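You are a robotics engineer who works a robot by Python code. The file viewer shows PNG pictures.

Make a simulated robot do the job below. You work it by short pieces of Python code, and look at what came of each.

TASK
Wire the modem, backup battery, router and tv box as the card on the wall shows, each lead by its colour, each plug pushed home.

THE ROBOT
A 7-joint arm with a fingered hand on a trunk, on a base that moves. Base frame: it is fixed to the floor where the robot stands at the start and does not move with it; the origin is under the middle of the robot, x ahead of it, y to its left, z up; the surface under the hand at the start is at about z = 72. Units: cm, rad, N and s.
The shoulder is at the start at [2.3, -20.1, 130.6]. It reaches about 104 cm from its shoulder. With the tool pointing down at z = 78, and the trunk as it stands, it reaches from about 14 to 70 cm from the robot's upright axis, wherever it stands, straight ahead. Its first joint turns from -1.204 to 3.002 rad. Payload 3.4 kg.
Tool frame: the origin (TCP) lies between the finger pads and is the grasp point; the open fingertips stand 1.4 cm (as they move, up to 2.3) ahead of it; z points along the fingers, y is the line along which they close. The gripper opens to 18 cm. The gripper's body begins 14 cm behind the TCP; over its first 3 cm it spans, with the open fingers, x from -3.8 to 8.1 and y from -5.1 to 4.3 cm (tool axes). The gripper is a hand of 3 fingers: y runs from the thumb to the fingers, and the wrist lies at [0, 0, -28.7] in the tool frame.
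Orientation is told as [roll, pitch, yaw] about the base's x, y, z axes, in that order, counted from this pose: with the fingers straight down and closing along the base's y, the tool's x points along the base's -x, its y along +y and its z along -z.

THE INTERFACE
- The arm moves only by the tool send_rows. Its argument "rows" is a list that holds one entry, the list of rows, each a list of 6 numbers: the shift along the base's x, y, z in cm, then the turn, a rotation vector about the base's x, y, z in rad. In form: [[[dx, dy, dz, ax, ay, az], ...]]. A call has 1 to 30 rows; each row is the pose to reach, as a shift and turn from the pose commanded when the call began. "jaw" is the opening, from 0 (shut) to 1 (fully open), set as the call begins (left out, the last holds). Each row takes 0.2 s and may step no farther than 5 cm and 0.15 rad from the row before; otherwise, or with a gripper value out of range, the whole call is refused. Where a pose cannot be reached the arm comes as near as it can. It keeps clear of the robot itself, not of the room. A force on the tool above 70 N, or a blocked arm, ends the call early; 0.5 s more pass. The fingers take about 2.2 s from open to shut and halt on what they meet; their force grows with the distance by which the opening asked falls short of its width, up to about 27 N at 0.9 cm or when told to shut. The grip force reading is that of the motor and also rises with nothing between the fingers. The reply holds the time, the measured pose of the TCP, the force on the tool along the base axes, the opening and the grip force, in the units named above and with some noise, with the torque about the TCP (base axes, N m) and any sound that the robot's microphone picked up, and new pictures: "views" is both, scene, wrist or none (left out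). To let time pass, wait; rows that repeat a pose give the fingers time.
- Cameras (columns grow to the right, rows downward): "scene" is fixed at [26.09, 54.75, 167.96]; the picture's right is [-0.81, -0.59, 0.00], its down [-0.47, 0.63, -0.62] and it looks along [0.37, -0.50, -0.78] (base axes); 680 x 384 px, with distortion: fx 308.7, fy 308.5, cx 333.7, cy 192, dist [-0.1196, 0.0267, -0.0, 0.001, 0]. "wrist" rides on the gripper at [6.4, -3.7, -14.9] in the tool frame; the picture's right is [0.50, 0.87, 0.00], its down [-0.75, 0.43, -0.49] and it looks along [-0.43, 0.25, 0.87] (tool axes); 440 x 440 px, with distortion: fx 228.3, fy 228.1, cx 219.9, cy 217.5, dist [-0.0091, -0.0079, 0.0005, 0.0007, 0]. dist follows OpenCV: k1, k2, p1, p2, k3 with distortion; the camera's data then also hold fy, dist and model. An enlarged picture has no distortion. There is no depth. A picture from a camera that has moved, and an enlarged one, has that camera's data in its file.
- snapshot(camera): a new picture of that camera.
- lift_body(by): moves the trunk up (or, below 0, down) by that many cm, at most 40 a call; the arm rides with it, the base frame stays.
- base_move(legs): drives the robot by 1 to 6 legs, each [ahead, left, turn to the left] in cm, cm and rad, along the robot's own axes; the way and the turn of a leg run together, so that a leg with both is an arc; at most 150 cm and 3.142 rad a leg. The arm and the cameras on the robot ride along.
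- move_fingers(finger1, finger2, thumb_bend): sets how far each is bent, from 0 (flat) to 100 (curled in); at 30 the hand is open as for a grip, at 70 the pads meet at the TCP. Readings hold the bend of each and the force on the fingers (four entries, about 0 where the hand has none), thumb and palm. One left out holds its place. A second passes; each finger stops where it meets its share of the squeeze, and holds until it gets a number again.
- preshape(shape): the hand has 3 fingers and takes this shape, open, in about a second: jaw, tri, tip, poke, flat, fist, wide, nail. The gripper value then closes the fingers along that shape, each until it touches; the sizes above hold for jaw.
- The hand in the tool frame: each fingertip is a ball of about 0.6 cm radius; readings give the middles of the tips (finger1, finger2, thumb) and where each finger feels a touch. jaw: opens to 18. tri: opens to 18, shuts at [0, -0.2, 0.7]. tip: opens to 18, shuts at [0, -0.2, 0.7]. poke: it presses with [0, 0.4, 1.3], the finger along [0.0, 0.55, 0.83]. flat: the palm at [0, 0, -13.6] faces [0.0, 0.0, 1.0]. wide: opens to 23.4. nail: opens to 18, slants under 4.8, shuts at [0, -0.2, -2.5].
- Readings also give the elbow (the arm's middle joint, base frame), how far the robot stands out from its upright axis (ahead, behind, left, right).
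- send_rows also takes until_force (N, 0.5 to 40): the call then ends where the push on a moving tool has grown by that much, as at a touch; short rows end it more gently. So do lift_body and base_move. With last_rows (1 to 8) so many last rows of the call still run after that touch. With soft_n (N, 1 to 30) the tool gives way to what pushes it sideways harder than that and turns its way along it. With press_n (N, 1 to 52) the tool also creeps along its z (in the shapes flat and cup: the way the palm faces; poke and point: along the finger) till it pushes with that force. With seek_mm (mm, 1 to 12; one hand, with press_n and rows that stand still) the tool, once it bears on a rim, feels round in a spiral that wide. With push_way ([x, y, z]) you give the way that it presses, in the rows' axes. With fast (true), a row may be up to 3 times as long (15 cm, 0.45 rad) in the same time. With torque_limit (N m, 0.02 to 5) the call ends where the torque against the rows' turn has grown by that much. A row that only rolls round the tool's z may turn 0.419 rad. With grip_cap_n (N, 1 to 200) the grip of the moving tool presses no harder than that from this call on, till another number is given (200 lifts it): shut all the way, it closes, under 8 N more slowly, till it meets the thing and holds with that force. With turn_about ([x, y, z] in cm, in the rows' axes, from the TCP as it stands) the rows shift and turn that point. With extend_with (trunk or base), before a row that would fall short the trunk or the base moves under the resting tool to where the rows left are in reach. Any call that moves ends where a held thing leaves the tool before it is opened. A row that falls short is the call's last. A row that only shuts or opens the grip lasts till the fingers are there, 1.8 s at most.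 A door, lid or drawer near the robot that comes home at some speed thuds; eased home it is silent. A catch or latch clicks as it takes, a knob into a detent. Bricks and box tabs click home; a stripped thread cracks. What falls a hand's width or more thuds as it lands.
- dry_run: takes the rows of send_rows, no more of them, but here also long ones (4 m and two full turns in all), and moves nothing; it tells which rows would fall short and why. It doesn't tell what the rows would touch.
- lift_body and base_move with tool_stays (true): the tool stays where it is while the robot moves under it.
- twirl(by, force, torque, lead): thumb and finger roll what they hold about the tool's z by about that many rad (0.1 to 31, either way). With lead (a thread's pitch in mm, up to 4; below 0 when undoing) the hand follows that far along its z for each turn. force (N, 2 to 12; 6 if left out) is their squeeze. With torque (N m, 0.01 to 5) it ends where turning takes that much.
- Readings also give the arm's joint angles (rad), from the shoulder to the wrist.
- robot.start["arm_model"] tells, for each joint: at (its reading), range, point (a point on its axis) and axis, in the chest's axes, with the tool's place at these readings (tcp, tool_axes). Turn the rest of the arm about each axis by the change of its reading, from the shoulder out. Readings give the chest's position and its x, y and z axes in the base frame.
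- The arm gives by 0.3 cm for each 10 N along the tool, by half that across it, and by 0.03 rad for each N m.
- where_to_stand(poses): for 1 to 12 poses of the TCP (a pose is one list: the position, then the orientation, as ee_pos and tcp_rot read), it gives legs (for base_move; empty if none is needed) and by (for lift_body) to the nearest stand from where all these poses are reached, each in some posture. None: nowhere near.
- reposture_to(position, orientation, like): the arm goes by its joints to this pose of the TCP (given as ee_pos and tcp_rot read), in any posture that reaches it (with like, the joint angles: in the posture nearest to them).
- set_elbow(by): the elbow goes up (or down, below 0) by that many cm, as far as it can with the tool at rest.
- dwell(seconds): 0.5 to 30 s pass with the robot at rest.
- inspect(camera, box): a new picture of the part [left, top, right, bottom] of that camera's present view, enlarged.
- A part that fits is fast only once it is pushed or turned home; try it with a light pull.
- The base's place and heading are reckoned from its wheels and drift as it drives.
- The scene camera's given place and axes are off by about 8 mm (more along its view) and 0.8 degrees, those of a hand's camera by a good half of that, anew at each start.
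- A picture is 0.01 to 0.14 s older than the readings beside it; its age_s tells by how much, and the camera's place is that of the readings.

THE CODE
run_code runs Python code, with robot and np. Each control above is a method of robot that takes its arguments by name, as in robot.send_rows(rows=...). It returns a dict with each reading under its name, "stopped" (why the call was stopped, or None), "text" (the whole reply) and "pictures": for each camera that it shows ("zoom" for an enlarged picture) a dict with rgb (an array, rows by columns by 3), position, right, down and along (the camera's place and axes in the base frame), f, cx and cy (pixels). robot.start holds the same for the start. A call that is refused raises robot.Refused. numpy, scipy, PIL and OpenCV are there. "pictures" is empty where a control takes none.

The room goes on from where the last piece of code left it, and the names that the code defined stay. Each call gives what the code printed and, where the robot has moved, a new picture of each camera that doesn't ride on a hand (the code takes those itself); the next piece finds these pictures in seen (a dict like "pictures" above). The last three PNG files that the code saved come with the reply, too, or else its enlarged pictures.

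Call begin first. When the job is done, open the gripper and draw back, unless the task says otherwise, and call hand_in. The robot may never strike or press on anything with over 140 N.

Request:
begin()

```text
The code runs in /workdir/runs/start0.
time_s: 0.0
ee_pos: [35.29, -57.09, 104.54]
tcp_rot: [0.0, 0.002, 0.001]
force: [0.3, -0.4, 0.1]
wrist_torque: [0.03, 0.02, -0.03]
gripper_width: 18.0
gripper_force: 0.0
shape: jaw
bend: [30.0, 30.0, 30.0]
finger forces: [0.1, 0.0, 0.0, 0.1, 0.0, 0.1]
fingertips: [[8.28, 4.77, 0.66], [-8.3, 4.77, 0.66], [0.09, -9.57, 0.66]]
joint angles: [1.651, 1.754, -1.539, 2.087, 1.602, -1.665, -1.237]
elbow: [-1.53, -58.34, 130.52]
trunk travel left (down, up): [-41.2, 13.1]
robot x, y, heading: [0.09, -0.31, 0.003]
stands out: [44.5, 25.7, 23.8, 67.4]
chest position: [0.41, -0.87, 130.46]
chest axes: [[0.9999, 0.0001, -0.0127], [0.0, 1.0, 0.0064], [0.0127, -0.0064, 0.9999]]
at 0 s; pictures: scene
```

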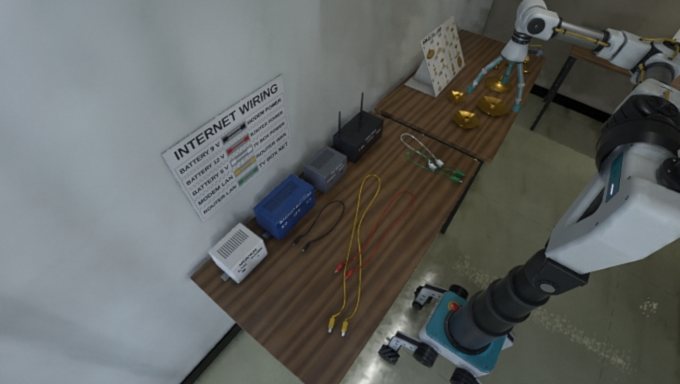

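```python
import json
from PIL import Image
print({k:(v if k not in('pictures',) else list(v.keys())) for k,v in robot.start.items()})
def save(p,name):
    Image.fromarray(np.asarray(p['rgb']).astype(np.uint8)).save(name)
r=robot.inspect(camera='scene',box=[150,65,310,230]); save(r['pictures']['zoom'],'a.png'); print(r['text'])
r=robot.inspect(camera='scene',box=[195,160,345,295]); save(r['pictures']['zoom'],'b.png')
r=robot.inspect(camera='scene',box=[290,85,480,215]); save(r['pictures']['zoom'],'c.png')
print({k:(v if k!='rgb' else v.shape) for k,v in r['pictures']['zoom'].items()})
```

```text
{'stopped': None, 'text': 'time_s: 0.0\nee_pos: [35.29, -57.09, 104.54]\ntcp_rot: [0.0, 0.002, 0.001]\nforce: [0.3, -0.4, 0.1]\nwrist_torque: [0.03, 0.02, -0.03]\ngripper_width: 18.0\ngripper_force: 0.0\nshape: jaw\nbend: [30.0, 30.0, 30.0]\nfinger forces: [0.1, 0.0, 0.0, 0.1, 0.0, 0.1]\nfingertips: [[8.28, 4.77, 0.66], [-8.3, 4.77, 0.66], [0.09, -9.57, 0.66]]\njoint angles: [1.651, 1.754, -1.539, 2.087, 1.602, -1.665, -1.237]\nelbow: [-1.53, -58.34, 130.52]\ntrunk travel left (down, up): [-41.2, 13.1]\nrobot x, y, heading: [0.09, -0.31, 0.003]\nstands out: [44.5, 25.7, 23.8, 67.4]\nchest position: [0.41, -0.87, 130.46]\nchest axes: [[0.9999, 0.0001, -0.0127], [0.0, 1.0, 0.0064], [0.0127, -0.0064, 0.9999]]', 'time_s': 0.0, 'ee_pos': [35.29, -57.09, 104.54], 'tcp_rot': [0.0, 0.002, 0.001], 'force': [0.3, -0.4, 0.1], 'wrist_torque': [0.03, 0.02, -0.03], 'gripper_width': 18.0, 'gripper_force': 0.0, 'shape': 'jaw', 'bend': [30.0, 30.0, 30.0], 'finger forces': [0.1, 0.0, 0.0, 0.1, 0.0, 0.1], 'fingertips': [[8.28, 4.77, 0.66], [-8.3, 4.77, 0.66], [0.09, -9.57, 0.66]], 'joint angles': [1.651, 1.754, -1.539, 2.087, 1.602, -1.665, -1.237], 'elbow': [-1.53, -58.34, 130.52], 'trunk travel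 left (down, up)': [-41.2, 13.1], 'robot x, y, heading': [0.09, -0.31, 0.003], 'stands out': [44.5, 25.7, 23.8, 67.4], 'chest position': [0.41, -0.87, 130.46], 'chest axes': [[0.9999, 0.0001, -0.0127], [0.0, 1.0, 0.0064], [0.0127, -0.0064, 0.9999]], 'pictures': ['scene', 'wrist'], 'arm_model': {'at': [1.65073, 1.75353, -1.54008, 2.08689, 1.60256, -1.66487, -1.23796], 'range': [[-1.15192, 2.96706], [-0.40143, 2.56563], [-2.56563, 2.56563], [0.03491, 2.51327], [-2.86234, 2.86234], [-2.00713, 2.00713], [-3.00197, 3.00197]], 'point': [[1.86, -11.77, 0.13], [1.86, -19.26, 0.18], [-0.24, -30.61, 0.08], [-1.98, -57.68, 0.22], [9.74, -56.99, 1.52], [34.6, -55.34, 4.06], [34.67, -55.41, -1.43]], 'axis': [[-0.0001, -1.0, 0.0064], [0.0809, -0.0064, -0.9967], [-0.1812, -0.9834, -0.0084], [-0.111, 0.012, 0.9937], [0.9393, 0.3278, 0.101], [0.3279, -0.9446, 0.0161], [0.0121, -0.0128, -0.9998]], 'slides': [False, False, False, False, False, False, False], 'tcp': [34.95, -55.71, -24.65], 'tool_axes': [[-0.9999, -0.0014, -0.0121], [-0.0012, 0.9999, -0.0128], [0.0121, -0.0128, -0.9998]]}}
2.19 times; it has an f, cx and cy of its own
{'position': array([ 26.09,  54.75, 167.96]), 'right': array([-0.8055, -0.5926,  0.    ]), 'down': array([-0.4651,  0.6323, -0.6196]), 'along': array([ 0.3672, -0.4991, -0.7849]), 'f': 879.3, 'cx': 186.5, 'cy': 317.4, 'age_s': 0.102, 'rgb': (385, 680, 3)}
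at 0 s; pictures: a.png, b.png, c.png
```

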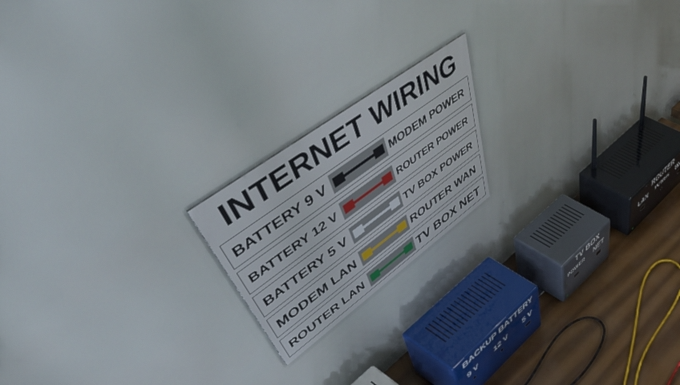

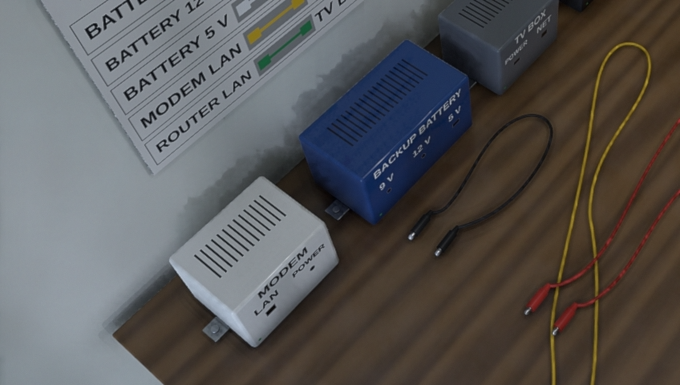

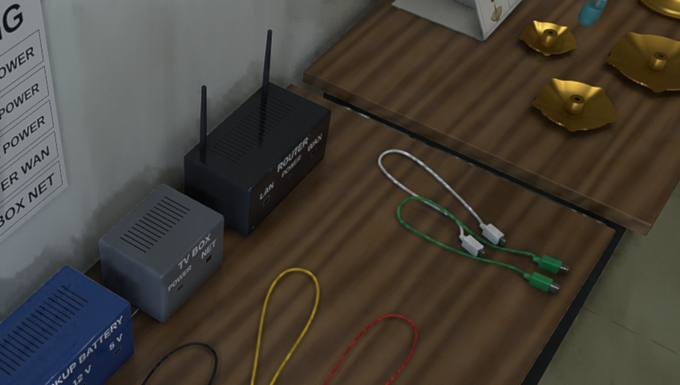

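```python
import cv2
from scipy.spatial.transform import Rotation as Rot
np.set_printoptions(precision=2,suppress=True,linewidth=150)
print({k:(v if k!='rgb' else v.shape) for k,v in robot.start['pictures'].items()} if False else '')
for c in robot.start['pictures']:
    print(c,{k:(v if k!='rgb' else v.shape) for k,v in robot.start['pictures'][c].items()})
def ray(p,u,v):
    fx=p['f']; fy=p.get('fy',fx)
    if 'dist' in p and p['dist'] is not None:
        K=np.array([[fx,0,p['cx']],[0,fy,p['cy']],[0,0,1.]])
        xy=cv2.undistortPointsIter(np.array([[[u,v]]],float),K,np.array(p['dist'],float),None,None,(3,50,1e-8))[0,0]
    else: xy=np.array([(u-p['cx'])/fx,(v-p['cy'])/fy])
    d=xy[0]*np.array(p['right'])+xy[1]*np.array(p['down'])+np.array(p['along'])
    return np.array(p['position'],float),d/np.linalg.norm(d)
def onz(p,u,v,z):
    o,d=ray(p,u,v); return o+d*(z-o[2])/d[2]
def onx(p,u,v,x):
    o,d=ray(p,u,v); return o+d*(x-o[0])/d[0]
def proj(p,P):
    P=np.asarray(P,float)-np.array(p['position'])
    c=np.array([P@np.array(p['right']),P@np.array(p['down']),P@np.array(p['along'])])
    fx=p['f']; fy=p.get('fy',fx)
    K=np.array([[fx,0,p['cx']],[0,fy,p['cy']],[0,0,1.]])
    return cv2.projectPoints(c.reshape(1,1,3),np.zeros(3),np.zeros(3),K,np.array(p.get('dist',[0,0,0,0,0]),float))[0][0,0]
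def tri(obs):
    A=np.zeros((3,3));b=np.zeros(3);R=[]
    for p,u,v in obs:
        o,d=ray(p,u,v);M=np.eye(3)-np.outer(d,d);A+=M;b+=M@o;R.append((o,M))
    X=np.linalg.solve(A,b)
    return X,np.array([np.linalg.norm(M@(X-o)) for o,M in R])
S0=robot.start['pictures']['scene']
for n,(u,v) in dict(y1=(331,325),y2=(344,328),r1=(339,268),r2=(350,272),k1=(297,241),k2=(306,246),w1=(432,166),w2=(439,163),g1=(456,179),g2=(458,173),modemL=(238,283),modemR=(267,252),batL=(280,239),batR=(315,204),tvL=(324,192),rtL=(355,162),rtR=(382,135),tc1=(192,277),tc2=(482,162),tc3=(340,383)).items():
    print(n,onz(S0,u,v,72))
r=robot.inspect(camera='scene',box=[300,245,390,345]); save(r['pictures']['zoom'],'a.png')
r=robot.inspect(camera='scene',box=[395,125,480,195]); save(r['pictures']['zoom'],'b.png')
save(robot.start['pictures']['wrist'],'c.png')
```

```text
scene {'position': array([ 26.09,  54.75, 167.96]), 'right': array([-0.81, -0.59,  0.  ]), 'down': array([-0.47,  0.63, -0.62]), 'along': array([ 0.37, -0.5 , -0.78]), 'f': 308.7, 'cx': 333.7, 'cy': 192.0, 'fy': 308.5, 'dist': array([-0.12,  0.03, -0.  ,  0.  ,  0.  ]), 'model': 'radial', 'age_s': 0.102, 'rgb': (384, 680, 3)}
wrist {'position': array([ 28.95, -60.77, 119.53]), 'right': array([-0.5 ,  0.87,  0.  ]), 'down': array([0.75, 0.44, 0.49]), 'along': array([ 0.42,  0.25, -0.87]), 'f': 228.3, 'cx': 219.9, 'cy': 217.5, 'fy': 228.1, 'dist': array([-0.01, -0.01,  0.  ,  0.  ,  0.  ]), 'model': 'radial', 'age_s': 0.029, 'rgb': (440, 440, 3)}
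y1 [41.46 35.26 72.  ]
y2 [37.8  33.67 72.  ]
r1 [50.41 18.72 72.  ]
r2 [46.64 17.73 72.  ]
k1 [68.35 19.21 72.  ]
k2 [64.53 18.85 72.  ]
w1 [ 45.4  -42.78  72.  ]
w2 [ 43.66 -46.31  72.  ]
g1 [ 33.97 -42.09  72.  ]
g2 [ 34.57 -45.83  72.  ]
modemL [73.73 42.88 72.  ]
modemR [73.9  28.78 72.  ]
batL [73.74 22.22 72.  ]
batR [73.29  2.73 72.  ]
tvL [74.08 -3.99 72.  ]
rtL [ 73.35 -24.93  72.  ]
rtR [ 72.93 -47.    72.  ]
tc1 [87.73 51.12 72.  ]
tc2 [ 28.21 -58.74  72.  ]
tc3 [30.02 46.56 72.  ]
at 0 s; pictures: a.png, b.png, c.png
```

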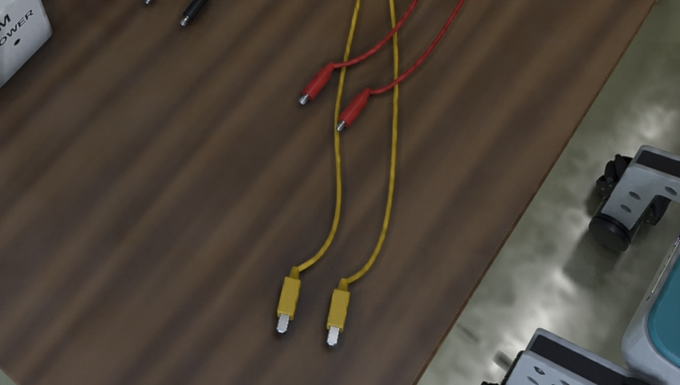

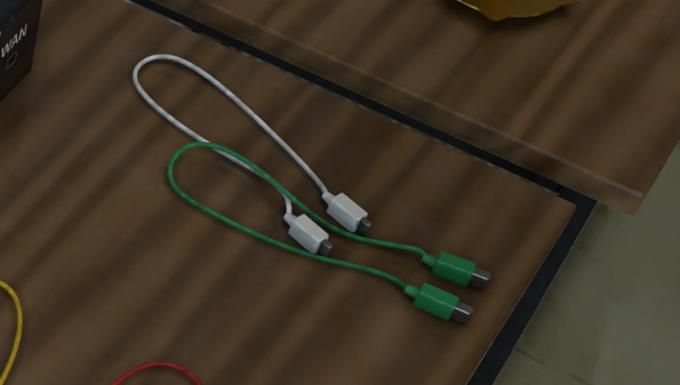

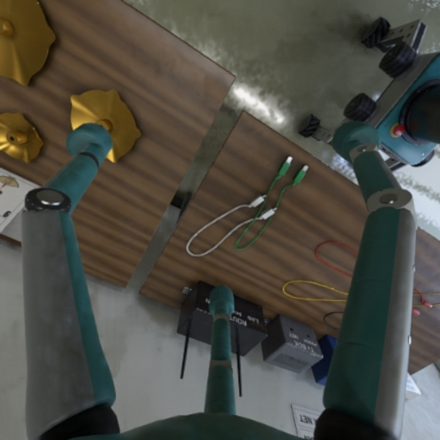

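```python
R0=np.diag([-1.,1,-1])
def Rof(rpy): return Rot.from_euler('xyz',rpy).as_matrix()@R0
def rpyof(R): return Rot.from_matrix(R@R0.T).as_euler('xyz')
last=robot.start
def upd(r):
    global last
    if 'ee_pos' in r: last=r
    return r
def pose(): return np.array(last['ee_pos'],float),Rof(last['tcp_rot'])
def brief(r=None):
    r=r or last
    print('t',r['time_s'],'pos',r['ee_pos'],'rot',r['tcp_rot'],'F',r['force'],'w',r['gripper_width'],'gf',r['gripper_force'],'stop',r['stopped'])
def hold(n=2,**k):
    return upd(robot.send_rows(rows=[[[0]*6]*n],**k))
for sh in ['jaw','tri','tip','nail']:
    r=upd(robot.preshape(shape=sh))
    for j in [0.25,0.12,0.06]:
        r=hold(2,jaw=j)
        print(sh,j,r['gripper_width'],r['fingertips'],r['bend'])
    r=robot.snapshot(camera='wrist'); save(r['pictures']['wrist'],f'{sh}.png')
print(last['text'])
ims=[np.array(Image.open(f'{s}.png')) for s in ['jaw','tri','tip','nail']]
Image.fromarray(np.vstack([np.hstack(ims[:2]),np.hstack(ims[2:])])).save('a.png')
r=robot.inspect(camera='scene',box=[450,0,580,120]); save(r['pictures']['zoom'],'b.png')
```

```text
jaw 0.25 4.44 [[2.43, 1.42, 0.67], [-2.52, 1.37, 0.66], [-0.03, -2.9, 0.64]] [60.0, 60.0, 60.0]
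jaw 0.12 2.21 [[1.4, 0.77, 0.72], [-1.35, 0.81, 0.65], [0.0, -1.56, 0.68]] [66.0, 66.0, 65.0]
jaw 0.06 1.2 [[1.03, 0.48, 0.69], [-0.97, 0.63, 0.72], [0.05, -1.26, 0.71]] [68.0, 68.0, 67.0]
tri 0.25 4.54 [[2.48, 1.42, 0.76], [-2.5, 1.34, 0.66], [-0.01, -2.94, 0.73]] [60.0, 60.0, 60.0]
tri 0.12 2.02 [[0.96, 0.6, 0.58], [-1.04, 0.64, 0.59], [0.01, -1.54, 0.67]] [68.0, 68.0, 65.0]
tri 0.06 0.95 [[0.96, 0.61, 0.68], [-1.07, 0.5, 0.73], [0.02, -1.13, 0.74]] [68.0, 68.0, 68.0]
tip 0.25 4.3 [[2.51, 1.54, 0.7], [-2.36, 1.27, 0.66], [0.02, -2.68, 0.83]] [60.0, 61.0, 61.0]
tip 0.12 2.24 [[1.45, 0.79, 0.69], [-1.42, 0.79, 0.67], [-0.03, -1.69, 0.75]] [65.0, 66.0, 65.0]
tip 0.06 1.17 [[0.89, 0.47, 0.7], [-0.98, 0.51, 0.73], [-0.03, -1.12, 0.71]] [68.0, 68.0, 67.0]
nail 0.25 4.53 [[2.5, 1.44, -2.55], [-2.51, 1.37, -2.53], [-0.06, -2.86, -2.49]] [64.0, 65.0, 48.0]
nail 0.12 2.06 [[1.38, 0.81, -2.45], [-1.44, 0.86, -2.45], [-0.01, -1.68, -2.43]] [71.0, 71.0, 48.0]
nail 0.06 1.08 [[0.89, 0.46, -2.63], [-0.82, 0.49, -2.65], [0.0, -1.1, -2.6]] [73.0, 73.0, 48.0]
time_s: 25.1
ee_pos: [35.11, -57.01, 104.71]
tcp_rot: [0.002, 0.003, 0.001]
force: [0.2, -0.7, -0.4]
mean force: [0.05, 0.26, 0.01]
wrist_torque: [0.01, 0.01, 0.01]
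gripper_width: 1.08
gripper_force: 0.1
shape: nail
bend: [73.0, 73.0, 48.0]
finger forces: [0.0, 0.0, 0.0, 0.0, 0.1, 0.1]
fingertips: [[0.89, 0.46, -2.63], [-0.82, 0.49, -2.65], [0.0, -1.1, -2.6]]
joint angles: [1.651, 1.756, -1.536, 2.091, 1.606, -1.669, -1.236]
elbow: [-1.53, -58.59, 130.14]
joints allow a turn about the tool's z of: [4.189, -1.745]
trunk travel left (down, up): [-41.2, 13.1]
robot x, y, heading: [0.09, -0.31, 0.003]
stands out: [42.9, 25.7, 23.8, 66.1]
chest position: [0.41, -0.87, 130.46]
chest axes: [[0.9999, 0.0001, -0.0127], [0.0, 1.0, 0.0064], [0.0127, -0.0064, 0.9999]]
at 25 s; pictures: scene, nail.png, a.png, b.png
```

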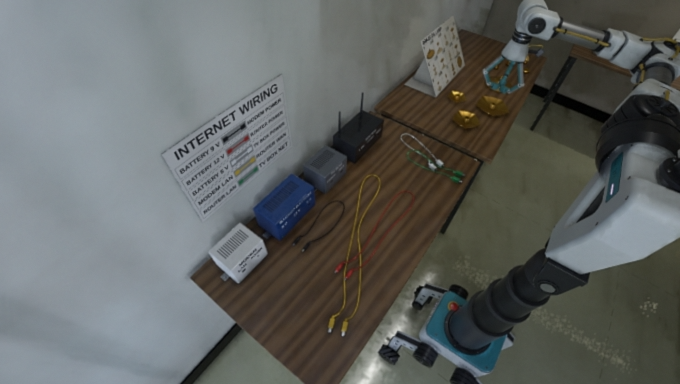

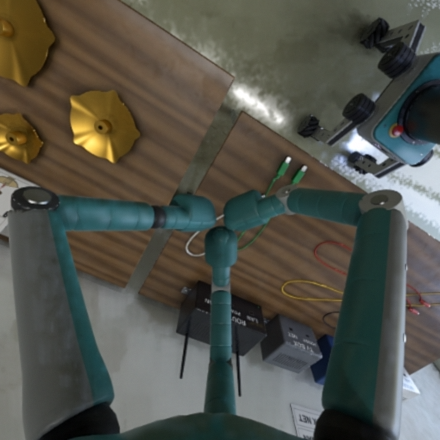

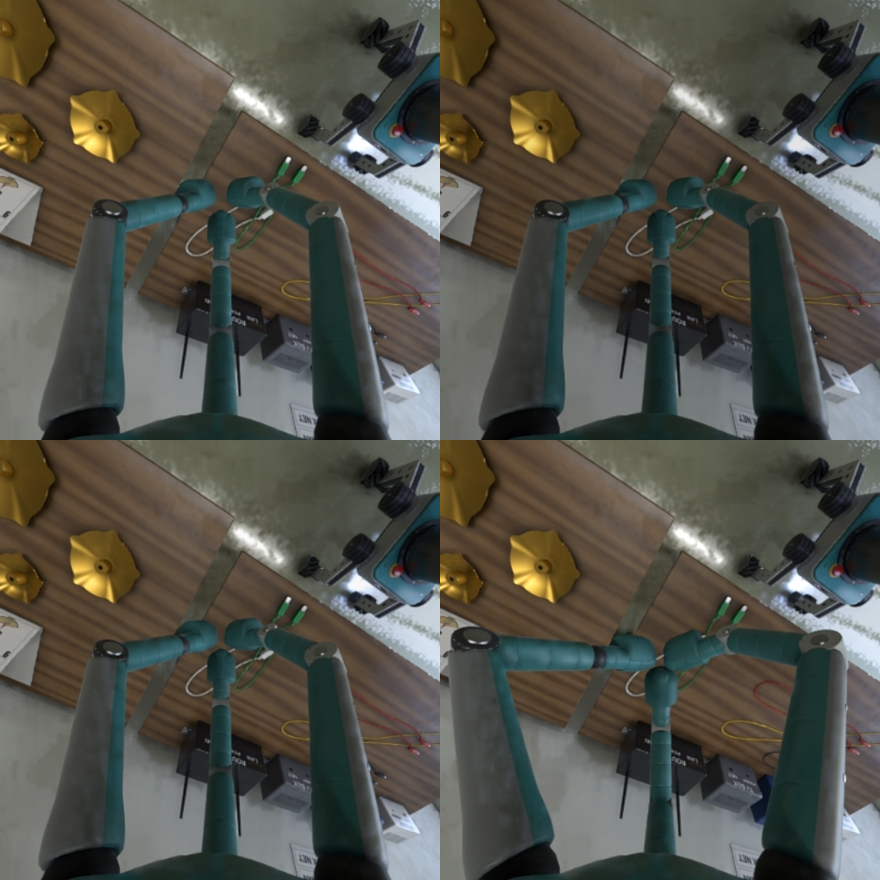

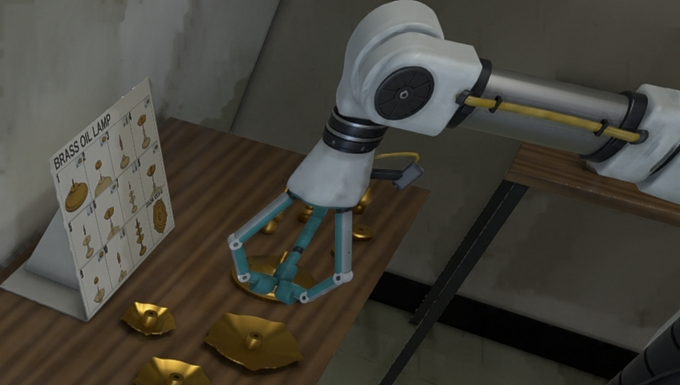

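```python
P=[]
for i in range(6):
    r=upd(robot.dwell(seconds=0.5)); P.append(r['ee_pos']+r['tcp_rot'])
print(np.array(P).round(3).tolist())
cmd=[np.mean(P,0)[:3],Rof(np.mean(P,0)[3:])]
def resync():
    cmd[0],cmd[1]=pose()
def mkrows(p,R,step=4.0,rstep=0.12,nmin=1):
    dp=np.asarray(p,float)-cmd[0]; rv=Rot.from_matrix(R@cmd[1].T).as_rotvec()
    n=max(nmin,int(np.ceil(max(np.linalg.norm(dp)/step,np.linalg.norm(rv)/rstep))))
    return [list(map(float,np.r_[dp,rv]*(i+1)/n)) for i in range(n)]
def go(p=None,R=None,step=4.0,rstep=0.12,nmin=1,quiet=False,**k):
    p=cmd[0].copy() if p is None else np.asarray(p,float); R=cmd[1].copy() if R is None else R
    while True:
        rows=mkrows(p,R,step,rstep,nmin); part=rows[:30]
        r=upd(robot.send_rows(rows=[part],**k))
        if r['stopped']:
            resync(); print('STOP',r['stopped']); break
        cmd[0]=cmd[0]+np.array(part[-1][:3]); cmd[1]=Rot.from_rotvec(part[-1][3:]).as_matrix()@cmd[1]
        if len(rows)<=30: break
    e=np.linalg.norm(np.array(r['ee_pos'])-p)
    if not r['stopped'] and e>0.6: print('OFF by',e, r['text'][:400])
    if not quiet: brief(r)
    return r
def dry(p,R):
    rows=mkrows(p,R,10,0.3); return robot.dry_run(rows=[rows])['text']
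def snap(name=None,cam='wrist'):
    p=robot.snapshot(camera=cam)['pictures'][cam]
    if name: save(p,name)
    return p
def zoom(box,name=None,cam='wrist'):
    p=robot.inspect(camera=cam,box=[int(b) for b in box])['pictures']['zoom']
    if name: save(p,name)
    return p
def zoomat(P,half=40,name=None,cam='wrist',p0=None):
    p0=p0 or snap(cam=cam); u,v=proj(p0,P); H,W=p0['rgb'].shape[:2]
    u=np.clip(u,half,W-half); v=np.clip(v,half,H-half)
    return zoom([u-half,v-half,u+half,v+half],name,cam)
upd(robot.preshape(shape='jaw'))
print(dry([42,-38,88],Rof([0,0,0])))
go([42,-38,88],Rof([0,0,0]),jaw=1.0)
W1=snap('a.png')
Z1=zoomat([40,-42,72],55,'b.png',p0=W1)
print({k:(v if k!='rgb' else v.shape) for k,v in Z1.items()})
```

```text
[[35.11, -57.01, 104.71, 0.002, 0.003, 0.001], [35.11, -57.01, 104.71, 0.002, 0.003, 0.001], [35.11, -57.01, 104.71, 0.002, 0.003, 0.001], [35.11, -57.01, 104.71, 0.002, 0.003, 0.001], [35.11, -57.01, 104.71, 0.002, 0.003, 0.001], [35.11, -57.01, 104.71, 0.002, 0.003, 0.001]]
every row is in reach
fingertips at the last pose, as now bent (base frame): [[33.7, -33.1, 87.2], [50.3, -33.1, 87.3], [42.0, -47.2, 87.3]]
t 31.1 pos [41.94, -37.68, 87.93] rot [-0.004, -0.003, 0.002] F [0.1, 0.1, -0.1] w 17.99 gf 0.0 stop None
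{'position': array([ 35.56, -41.28, 102.79]), 'right': array([-0.5 ,  0.87, -0.01]), 'down': array([0.75, 0.44, 0.49]), 'along': array([ 0.43,  0.24, -0.87]), 'f': 900.7, 'cx': 307.6, 'cy': 607.7, 'age_s': 0.047, 'rgb': (440, 440, 3)}
at 31 s; pictures: scene, a.png, b.png
```

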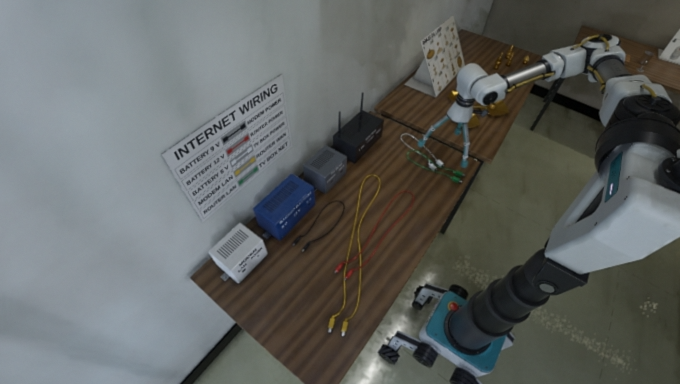

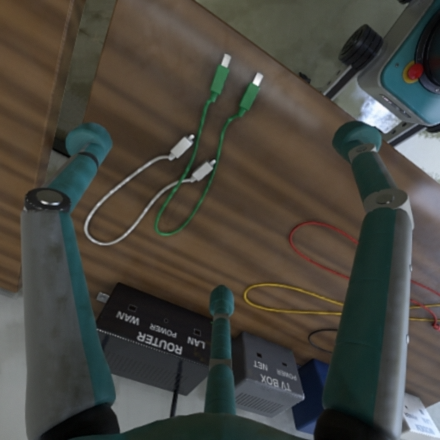

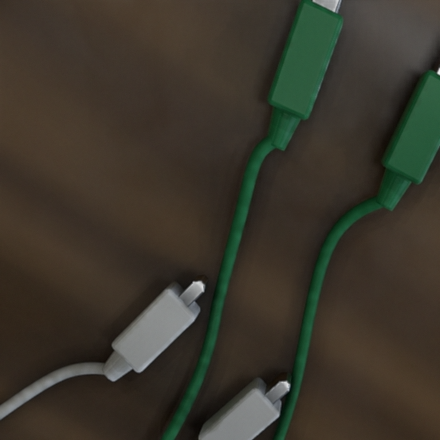

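```python
Za=zoom([200,45,275,120]); Zb=zoom([155,120,230,195]); Zc=zoom([110,285,210,365]); Zd=zoom([235,335,310,410])
def mosaic(ps,name,cols=2):
    ims=[np.asarray(p['rgb'] if isinstance(p,dict) else p).astype(np.uint8) for p in ps]
    h=max(i.shape[0] for i in ims); w=max(i.shape[1] for i in ims)
    rows=(len(ims)+cols-1)//cols; M=np.zeros((rows*h,cols*w,3),np.uint8)
    for k,i in enumerate(ims): M[(k//cols)*h:(k//cols)*h+i.shape[0],(k%cols)*w:(k%cols)*w+i.shape[1]]=i
    Image.fromarray(M).save(name)
mosaic([Za,Zb,Zc,Zd],'a.png')
W0=robot.start['pictures']['wrist']
print(tri([(W0,290,159),(W1,227,56)]),tri([(W0,305,168),(W1,260,74)]))
print(tri([(S0,462,175),(W1,227,56)]))
```

```text
(array([ 32.52, -42.28,  73.53]), array([0.08, 0.08])) (array([ 32.28, -38.41,  73.66]), array([0.08, 0.08]))
(array([ 32.63, -42.28,  75.32]), array([0.14, 0.14]))
at 31 s; pictures: a.png
```

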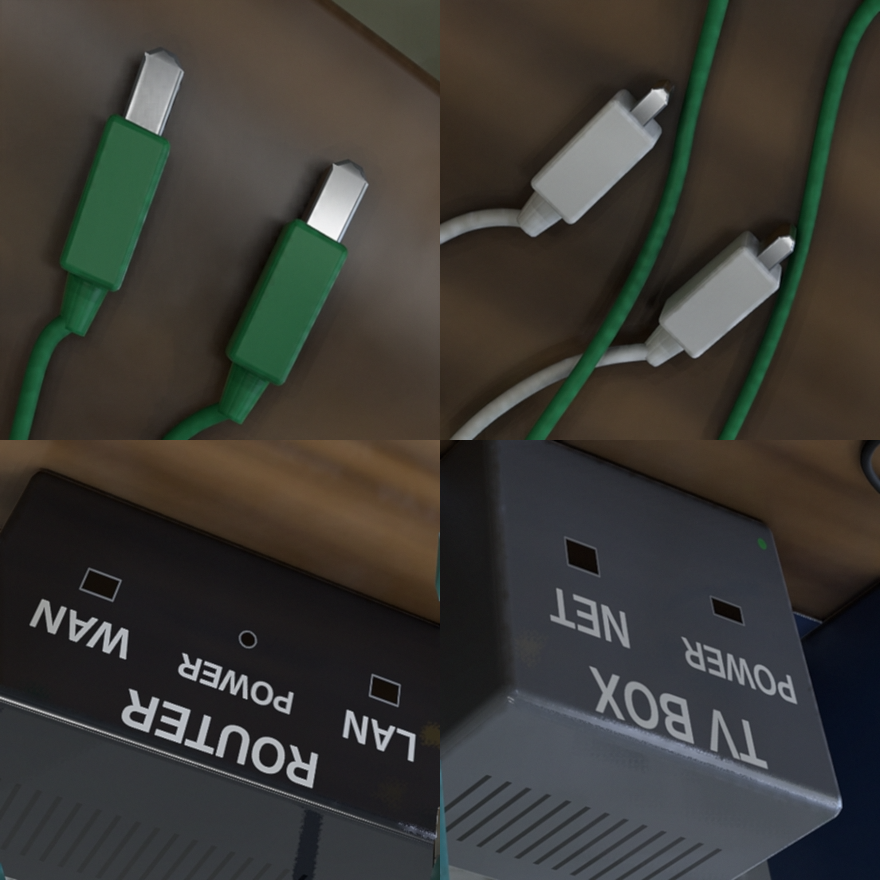

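```python
def axesof(p): return np.array([p['right'],p['down'],p['along']]).T
print(repr(W1['right'].tolist()),W1['position'].tolist(),Z1['right'].tolist())
print(onx(Zc,248,199,73),onx(Zc,101,145,73),onx(Zc,385,250,73))
views=[]
target=np.array([72.,-33,77])
plan=[([56,-35,86],[0,-0.5,0]),([56,-28,86],[0,-0.6,-0.5]),([56,-38,88],[0,-0.4,0.5]),([60,-30,84],[0,-0.8,-0.3]),([54,-30,90],[0.3,-0.2,-0.9]),([58,-36,90],[-0.2,-0.3,0.2])]
for p,e in plan: print(dry(p,Rof(e))[:200])
```

```text
[-0.5007, 0.8656, -0.0052] [35.56, -41.28, 102.79] [-0.5007, 0.8656, -0.0052]
[ 73.   -31.32  75.55] [ 73.   -37.86  75.47] [ 73.   -24.77  75.65]
every row is in reach
fingertips at the last pose, as now bent (base frame): [[49.0, -30.1, 81.3], [63.8, -30.1, 89.4], [56.3, -44.5, 85.5]]
every row is in reach
fingertips at the last pose, as now bent (base frame): [[52.6, -20.6, 80.6], [64.8, -27.3, 90.2], [51.7, -36.5, 85.5]]
every row is in reach
fingertips at the last pose, as now bent (base frame): [[47.2, -37.3, 84.0], [60.8, -29.9, 90.6], [60.8, -46.2, 87.4]]
every row is in reach
fingertips at the last pose, as now bent (base frame): [[56.4, -23.8, 77.5], [67.6, -27.2, 89.5], [57.6, -39.2, 83.6]]
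every row is in reach
fingertips at the last pose, as now bent (base frame): [[52.6, -20.4, 89.0], [62.8, -33.3, 92.4], [47.4, -36.1, 86.7]]
every row is in reach
fingertips at the last pose, as now bent (base frame): [[49.8, -33.0, 85.9], [65.5, -29.8, 90.9], [59.5, -45.4, 91.3]]
at 31 s; pictures: scene
```

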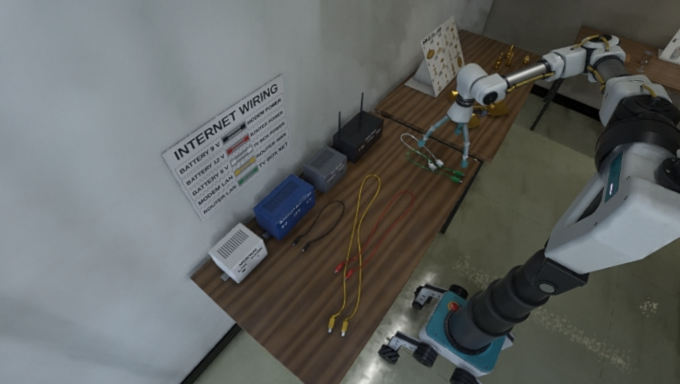

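```python
plan[3]=([59,-30,86],[0,-0.8,-0.3])
for p,e in plan:
    go(p,Rof(e)); upd(robot.dwell(seconds=0.5))
    w=snap(); z=zoomat([73,-31.3,76.5],80,p0=w)
    views.append(dict(w=w,z=z,r=last))
mosaic([v['z'] for v in views],'a.png',3)
mosaic([v['w'] for v in views],'b.png',3)
```

```text
t 32.6 pos [56.03, -34.82, 86.11] rot [-0.003, -0.5, 0.004] F [-0.4, -0.7, -0.5] w 17.99 gf 0.1 stop None
t 34.7 pos [56.03, -27.93, 86.23] rot [-0.002, -0.602, -0.504] F [-0.3, -0.1, -0.2] w 17.99 gf 0.0 stop None
t 37.6 pos [55.99, -37.79, 88.11] rot [0.001, -0.403, 0.5] F [0.6, -0.2, 0.2] w 17.99 gf 0.1 stop None
t 40.3 pos [58.97, -30.0, 86.05] rot [-0.001, -0.804, -0.304] F [-0.4, 0.2, 0.3] w 17.99 gf 0.0 stop None
t 43.2 pos [54.05, -29.88, 90.01] rot [0.298, -0.199, -0.902] F [-0.7, 0.7, 0.8] w 17.99 gf 0.1 stop None
t 46.3 pos [57.95, -35.97, 90.02] rot [-0.199, -0.304, 0.202] F [-0.7, -0.1, -0.2] w 17.99 gf 0.1 stop None
at 47 s; pictures: scene, a.png, b.png
```

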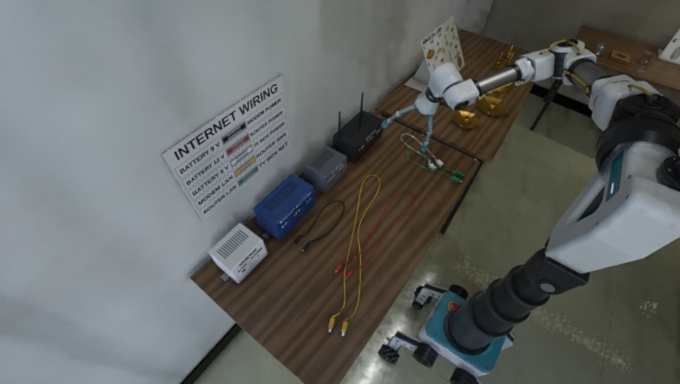

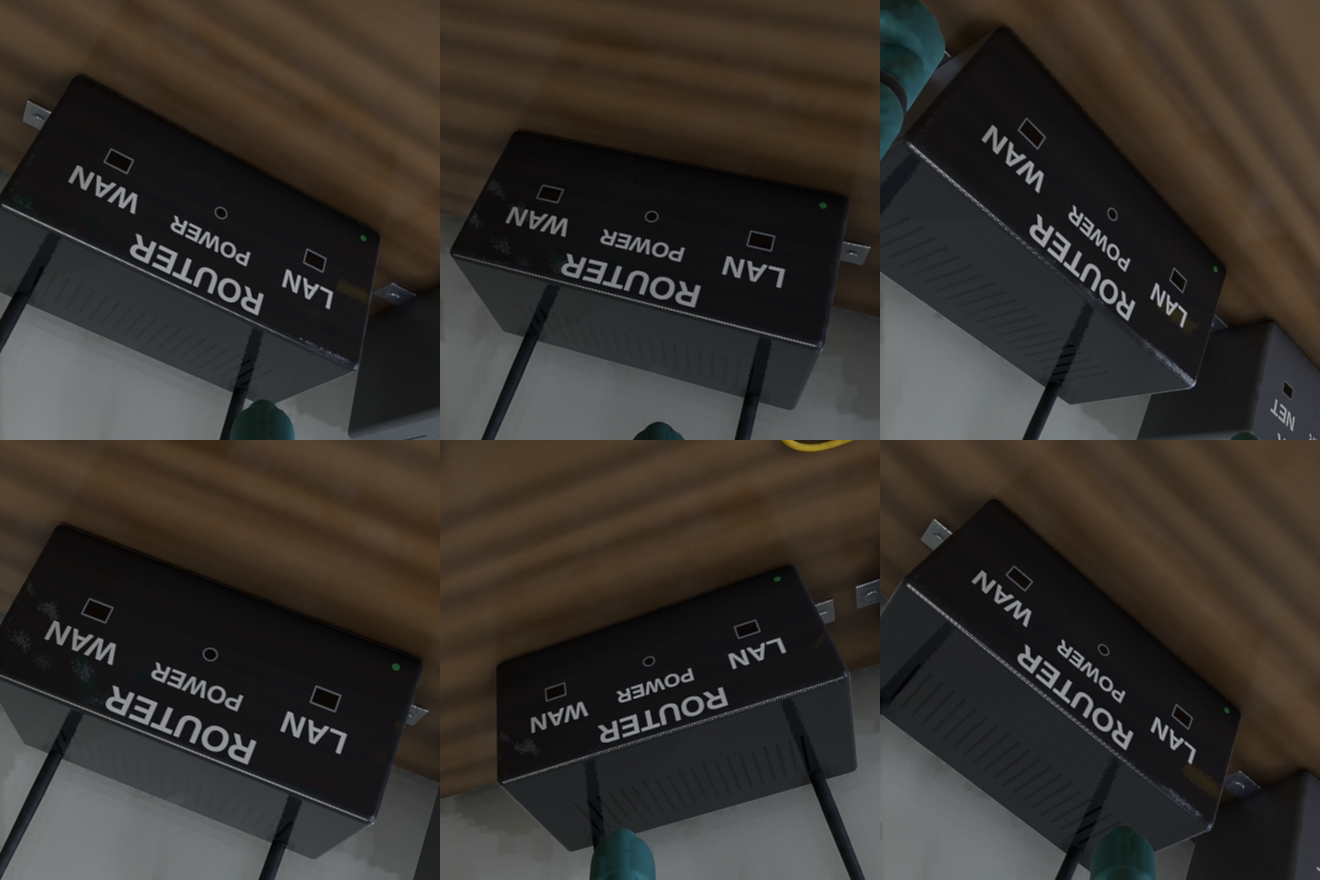

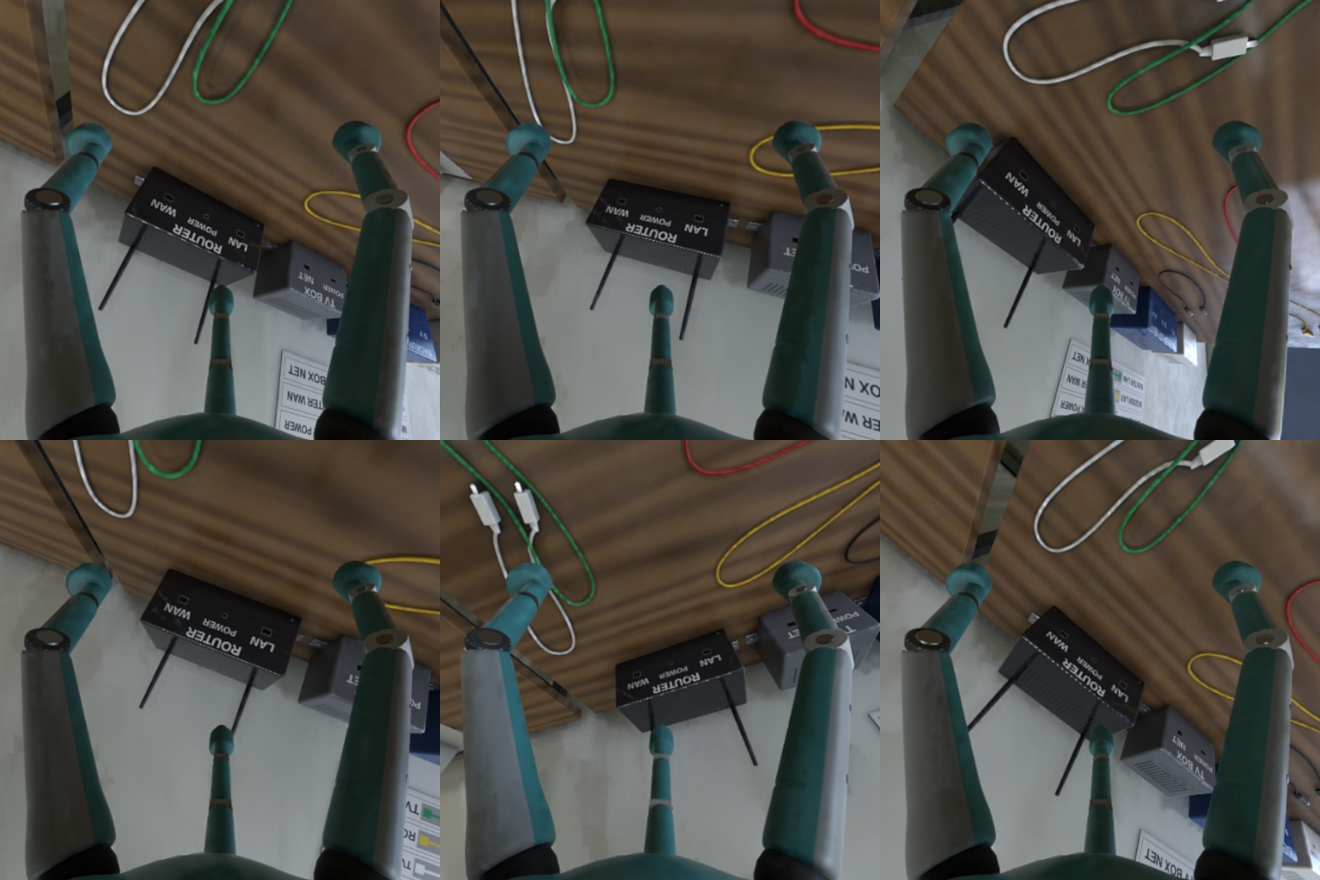

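```python
from scipy.optimize import least_squares
def projN(p,P):
    P=np.asarray(P,float).reshape(-1,3)-np.array(p['position']); c=P@axesof(p)
    x=c[:,0]/c[:,2]; y=c[:,1]/c[:,2]
    if p.get('dist') is not None:
        k1,k2,p1,p2,k3=p['dist']; r2=x*x+y*y; g=1+k1*r2+k2*r2*r2+k3*r2**3
        x,y=x*g+2*p1*x*y+p2*(r2+2*x*x), y*g+p1*(r2+2*y*y)+2*p2*x*y
    return np.c_[p['f']*x+p['cx'],p.get('fy',p['f'])*y+p['cy']]
def rectify(p,O,U,V,w,h,s):
    # picture of the plane through O (centre), U to the right, V downward; s px per cm
    W,H=int(w*s),int(h*s); a,b=np.meshgrid((np.arange(W)-W/2)/s,(np.arange(H)-H/2)/s)
    P=np.asarray(O,float)+a[...,None]*np.asarray(U,float)+b[...,None]*np.asarray(V,float)
    uv=projN(p,P).reshape(H,W,2).astype(np.float32)
    return cv2.remap(np.asarray(p['rgb']).astype(np.uint8),uv[...,0],uv[...,1],cv2.INTER_CUBIC)
def fix(p,c):
    A=axesof(p); q=dict(p); q['position']=np.array(p['position'])+A@c[:3]
    B=A@Rot.from_rotvec(c[3:6]).as_matrix(); q['right'],q['down'],q['along']=B[:,0],B[:,1],B[:,2]
    return q
pics=[v['z'] for v in views]+[Zc]
picks=[[(118.5,160.5),(221,213),(314.5,260.5),(363,238)],[(110,194),(211.5,216.5),(321,241),(383,205)],[(152,133),(232.5,214),(298.5,280),(335.5,269)],[(97,171),(210,214.5),(325.5,258.5),(396,227)],[(115,252),(209,221.5),(307,189),(337,139)],[(139,138),(223.5,209.5),(302,276),(347,271)],[(101,145),(248,199),(385,250)]]
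tracks=[[(pics[i],*picks[i][j]) for i in range(7) if j<len(picks[i])] for j in range(4)]
for t in tracks: print(tri(t))
def BA(tracks,c0=np.zeros(6)):
    X0=np.array([tri([(fix(p,c0),u,v) for p,u,v in t])[0] for t in tracks])
    def f(x):
        c=x[:6];X=x[6:].reshape(-1,3);res=[]
        for t,P in zip(tracks,X):
            for p,u,v in t:
                q=fix(p,c); res+=list((projN(q,P)[0]-[u,v])/p['f']*np.linalg.norm(P-q['position'])/0.03)
        return np.r_[res,c[:3]/0.4,c[3:]/0.008]
    s=least_squares(f,np.r_[c0,X0.ravel()],loss='soft_l1')
    cov=np.linalg.inv(s.jac.T@s.jac)
    return s.x[:6],s.x[6:].reshape(-1,3),s.fun[:-6]*0.03,np.sqrt(np.diag(cov))[:6]
c,X,res,sd=BA(tracks); print(c.round(4).tolist(),sd.round(4).tolist()); print(X); print(res.std()); print(res.reshape(-1,2).T)
```

```text
(array([ 71.71, -38.06,  76.91]), array([0.09, 0.28, 0.14, 0.1 , 0.3 , 0.05, 0.41]))
(array([ 71.65, -31.82,  77.  ]), array([0.06, 0.23, 0.14, 0.07, 0.31, 0.05, 0.39]))
(array([ 71.62, -25.6 ,  77.06]), array([0.07, 0.21, 0.15, 0.07, 0.3 , 0.06, 0.35]))
(array([ 71.67, -22.74,  73.99]), array([0.09, 0.15, 0.22, 0.08, 0.27, 0.04]))
[0.6254, -0.1019, -0.7559, 0.0066, -0.0242, 0.002] [0.1884, 0.1447, 0.1003, 0.0037, 0.0045, 0.0014]
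[[ 72.01 -38.66  76.46]
 [ 72.09 -32.18  76.46]
 [ 72.19 -25.72  76.44]
 [ 72.26 -22.77  73.19]]
0.038696564612058254
[[ 0.01 -0.05 -0.05  0.01  0.01  0.02  0.    0.01 -0.02 -0.03  0.03 -0.02  0.    0.01  0.03 -0.02 -0.02  0.02 -0.01  0.01 -0.    0.03 -0.01 -0.
   0.01  0.01 -0.02]
 [ 0.04 -0.12 -0.    0.06  0.01 -0.   -0.05 -0.01 -0.1  -0.01  0.06 -0.    0.    0.02 -0.03 -0.12 -0.02  0.06  0.01  0.01  0.04 -0.   -0.08  0.01
   0.06  0.02 -0.05]]
at 47 s; pictures: none, as the robot has not moved
```

```python
go([45,-38,90],Rof([0,0,0]))
views2=[]
for yaw in [1.4,0.5,-0.4,-1.3,-2.2,-3.1]:
    go([39,-40,81],Rof([0,0,yaw])); upd(robot.dwell(seconds=0.5))
    w=snap(); z=zoomat([33.5,-40.5,73],45,p0=w); z2=zoomat([43,-41,73],45,p0=w)
    views2.append(dict(w=w,z=z,z2=z2,r=last)); print(last['joint angles'])
mosaic([v['z'] for v in views2],'a.png',3)
mosaic([v['z2'] for v in views2],'b.png',3)
mosaic([v['w'] for v in views2],'c.png',3)
```

```text
t 48.1 pos [45.03, -37.87, 89.99] rot [-0.003, -0.001, 0.003] F [0.0, 0.2, 0.1] w 17.99 gf 0.1 stop None
t 51.1 pos [38.99, -39.98, 80.88] rot [0.003, -0.003, 1.396] F [-0.2, 0.2, 0.6] w 17.99 gf 0.1 stop None
[1.182, 1.395, -1.77, 2.162, 1.15, -1.134, -2.096]
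t 54.0 pos [39.0, -40.05, 81.01] rot [0.001, 0.002, 0.503] F [-1.0, -0.6, -0.2] w 17.99 gf 0.1 stop None
[1.117, 1.396, -1.698, 2.164, 1.143, -1.148, -1.208]
t 56.6 pos [39.01, -39.89, 81.13] rot [-0.002, -0.002, -0.398] F [-0.3, -0.3, 1.6] w 17.99 gf 0.1 stop None
[1.154, 1.398, -1.73, 2.171, 1.148, -1.15, -0.298]
t 59.2 pos [39.03, -40.16, 80.94] rot [0.0, -0.004, -1.302] F [-0.7, -0.2, -0.6] w 17.99 gf 0.2 stop None
[1.086, 1.391, -1.672, 2.162, 1.131, -1.15, 0.604]
t 62.0 pos [38.95, -40.01, 81.04] rot [-0.01, 0.001, -2.203] F [0.2, 0.6, 0.3] w 17.99 gf 0.0 stop None
[1.023, 1.391, -1.595, 2.154, 1.15, -1.162, 1.484]
t 64.7 pos [38.94, -39.99, 81.01] rot [-0.007, -0.004, -3.102] F [-0.5, 0.0, -0.3] w 17.99 gf 0.0 stop None
[1.025, 1.393, -1.599, 2.155, 1.147, -1.157, 2.386]
at 65 s; pictures: scene, a.png, b.png, c.png
```

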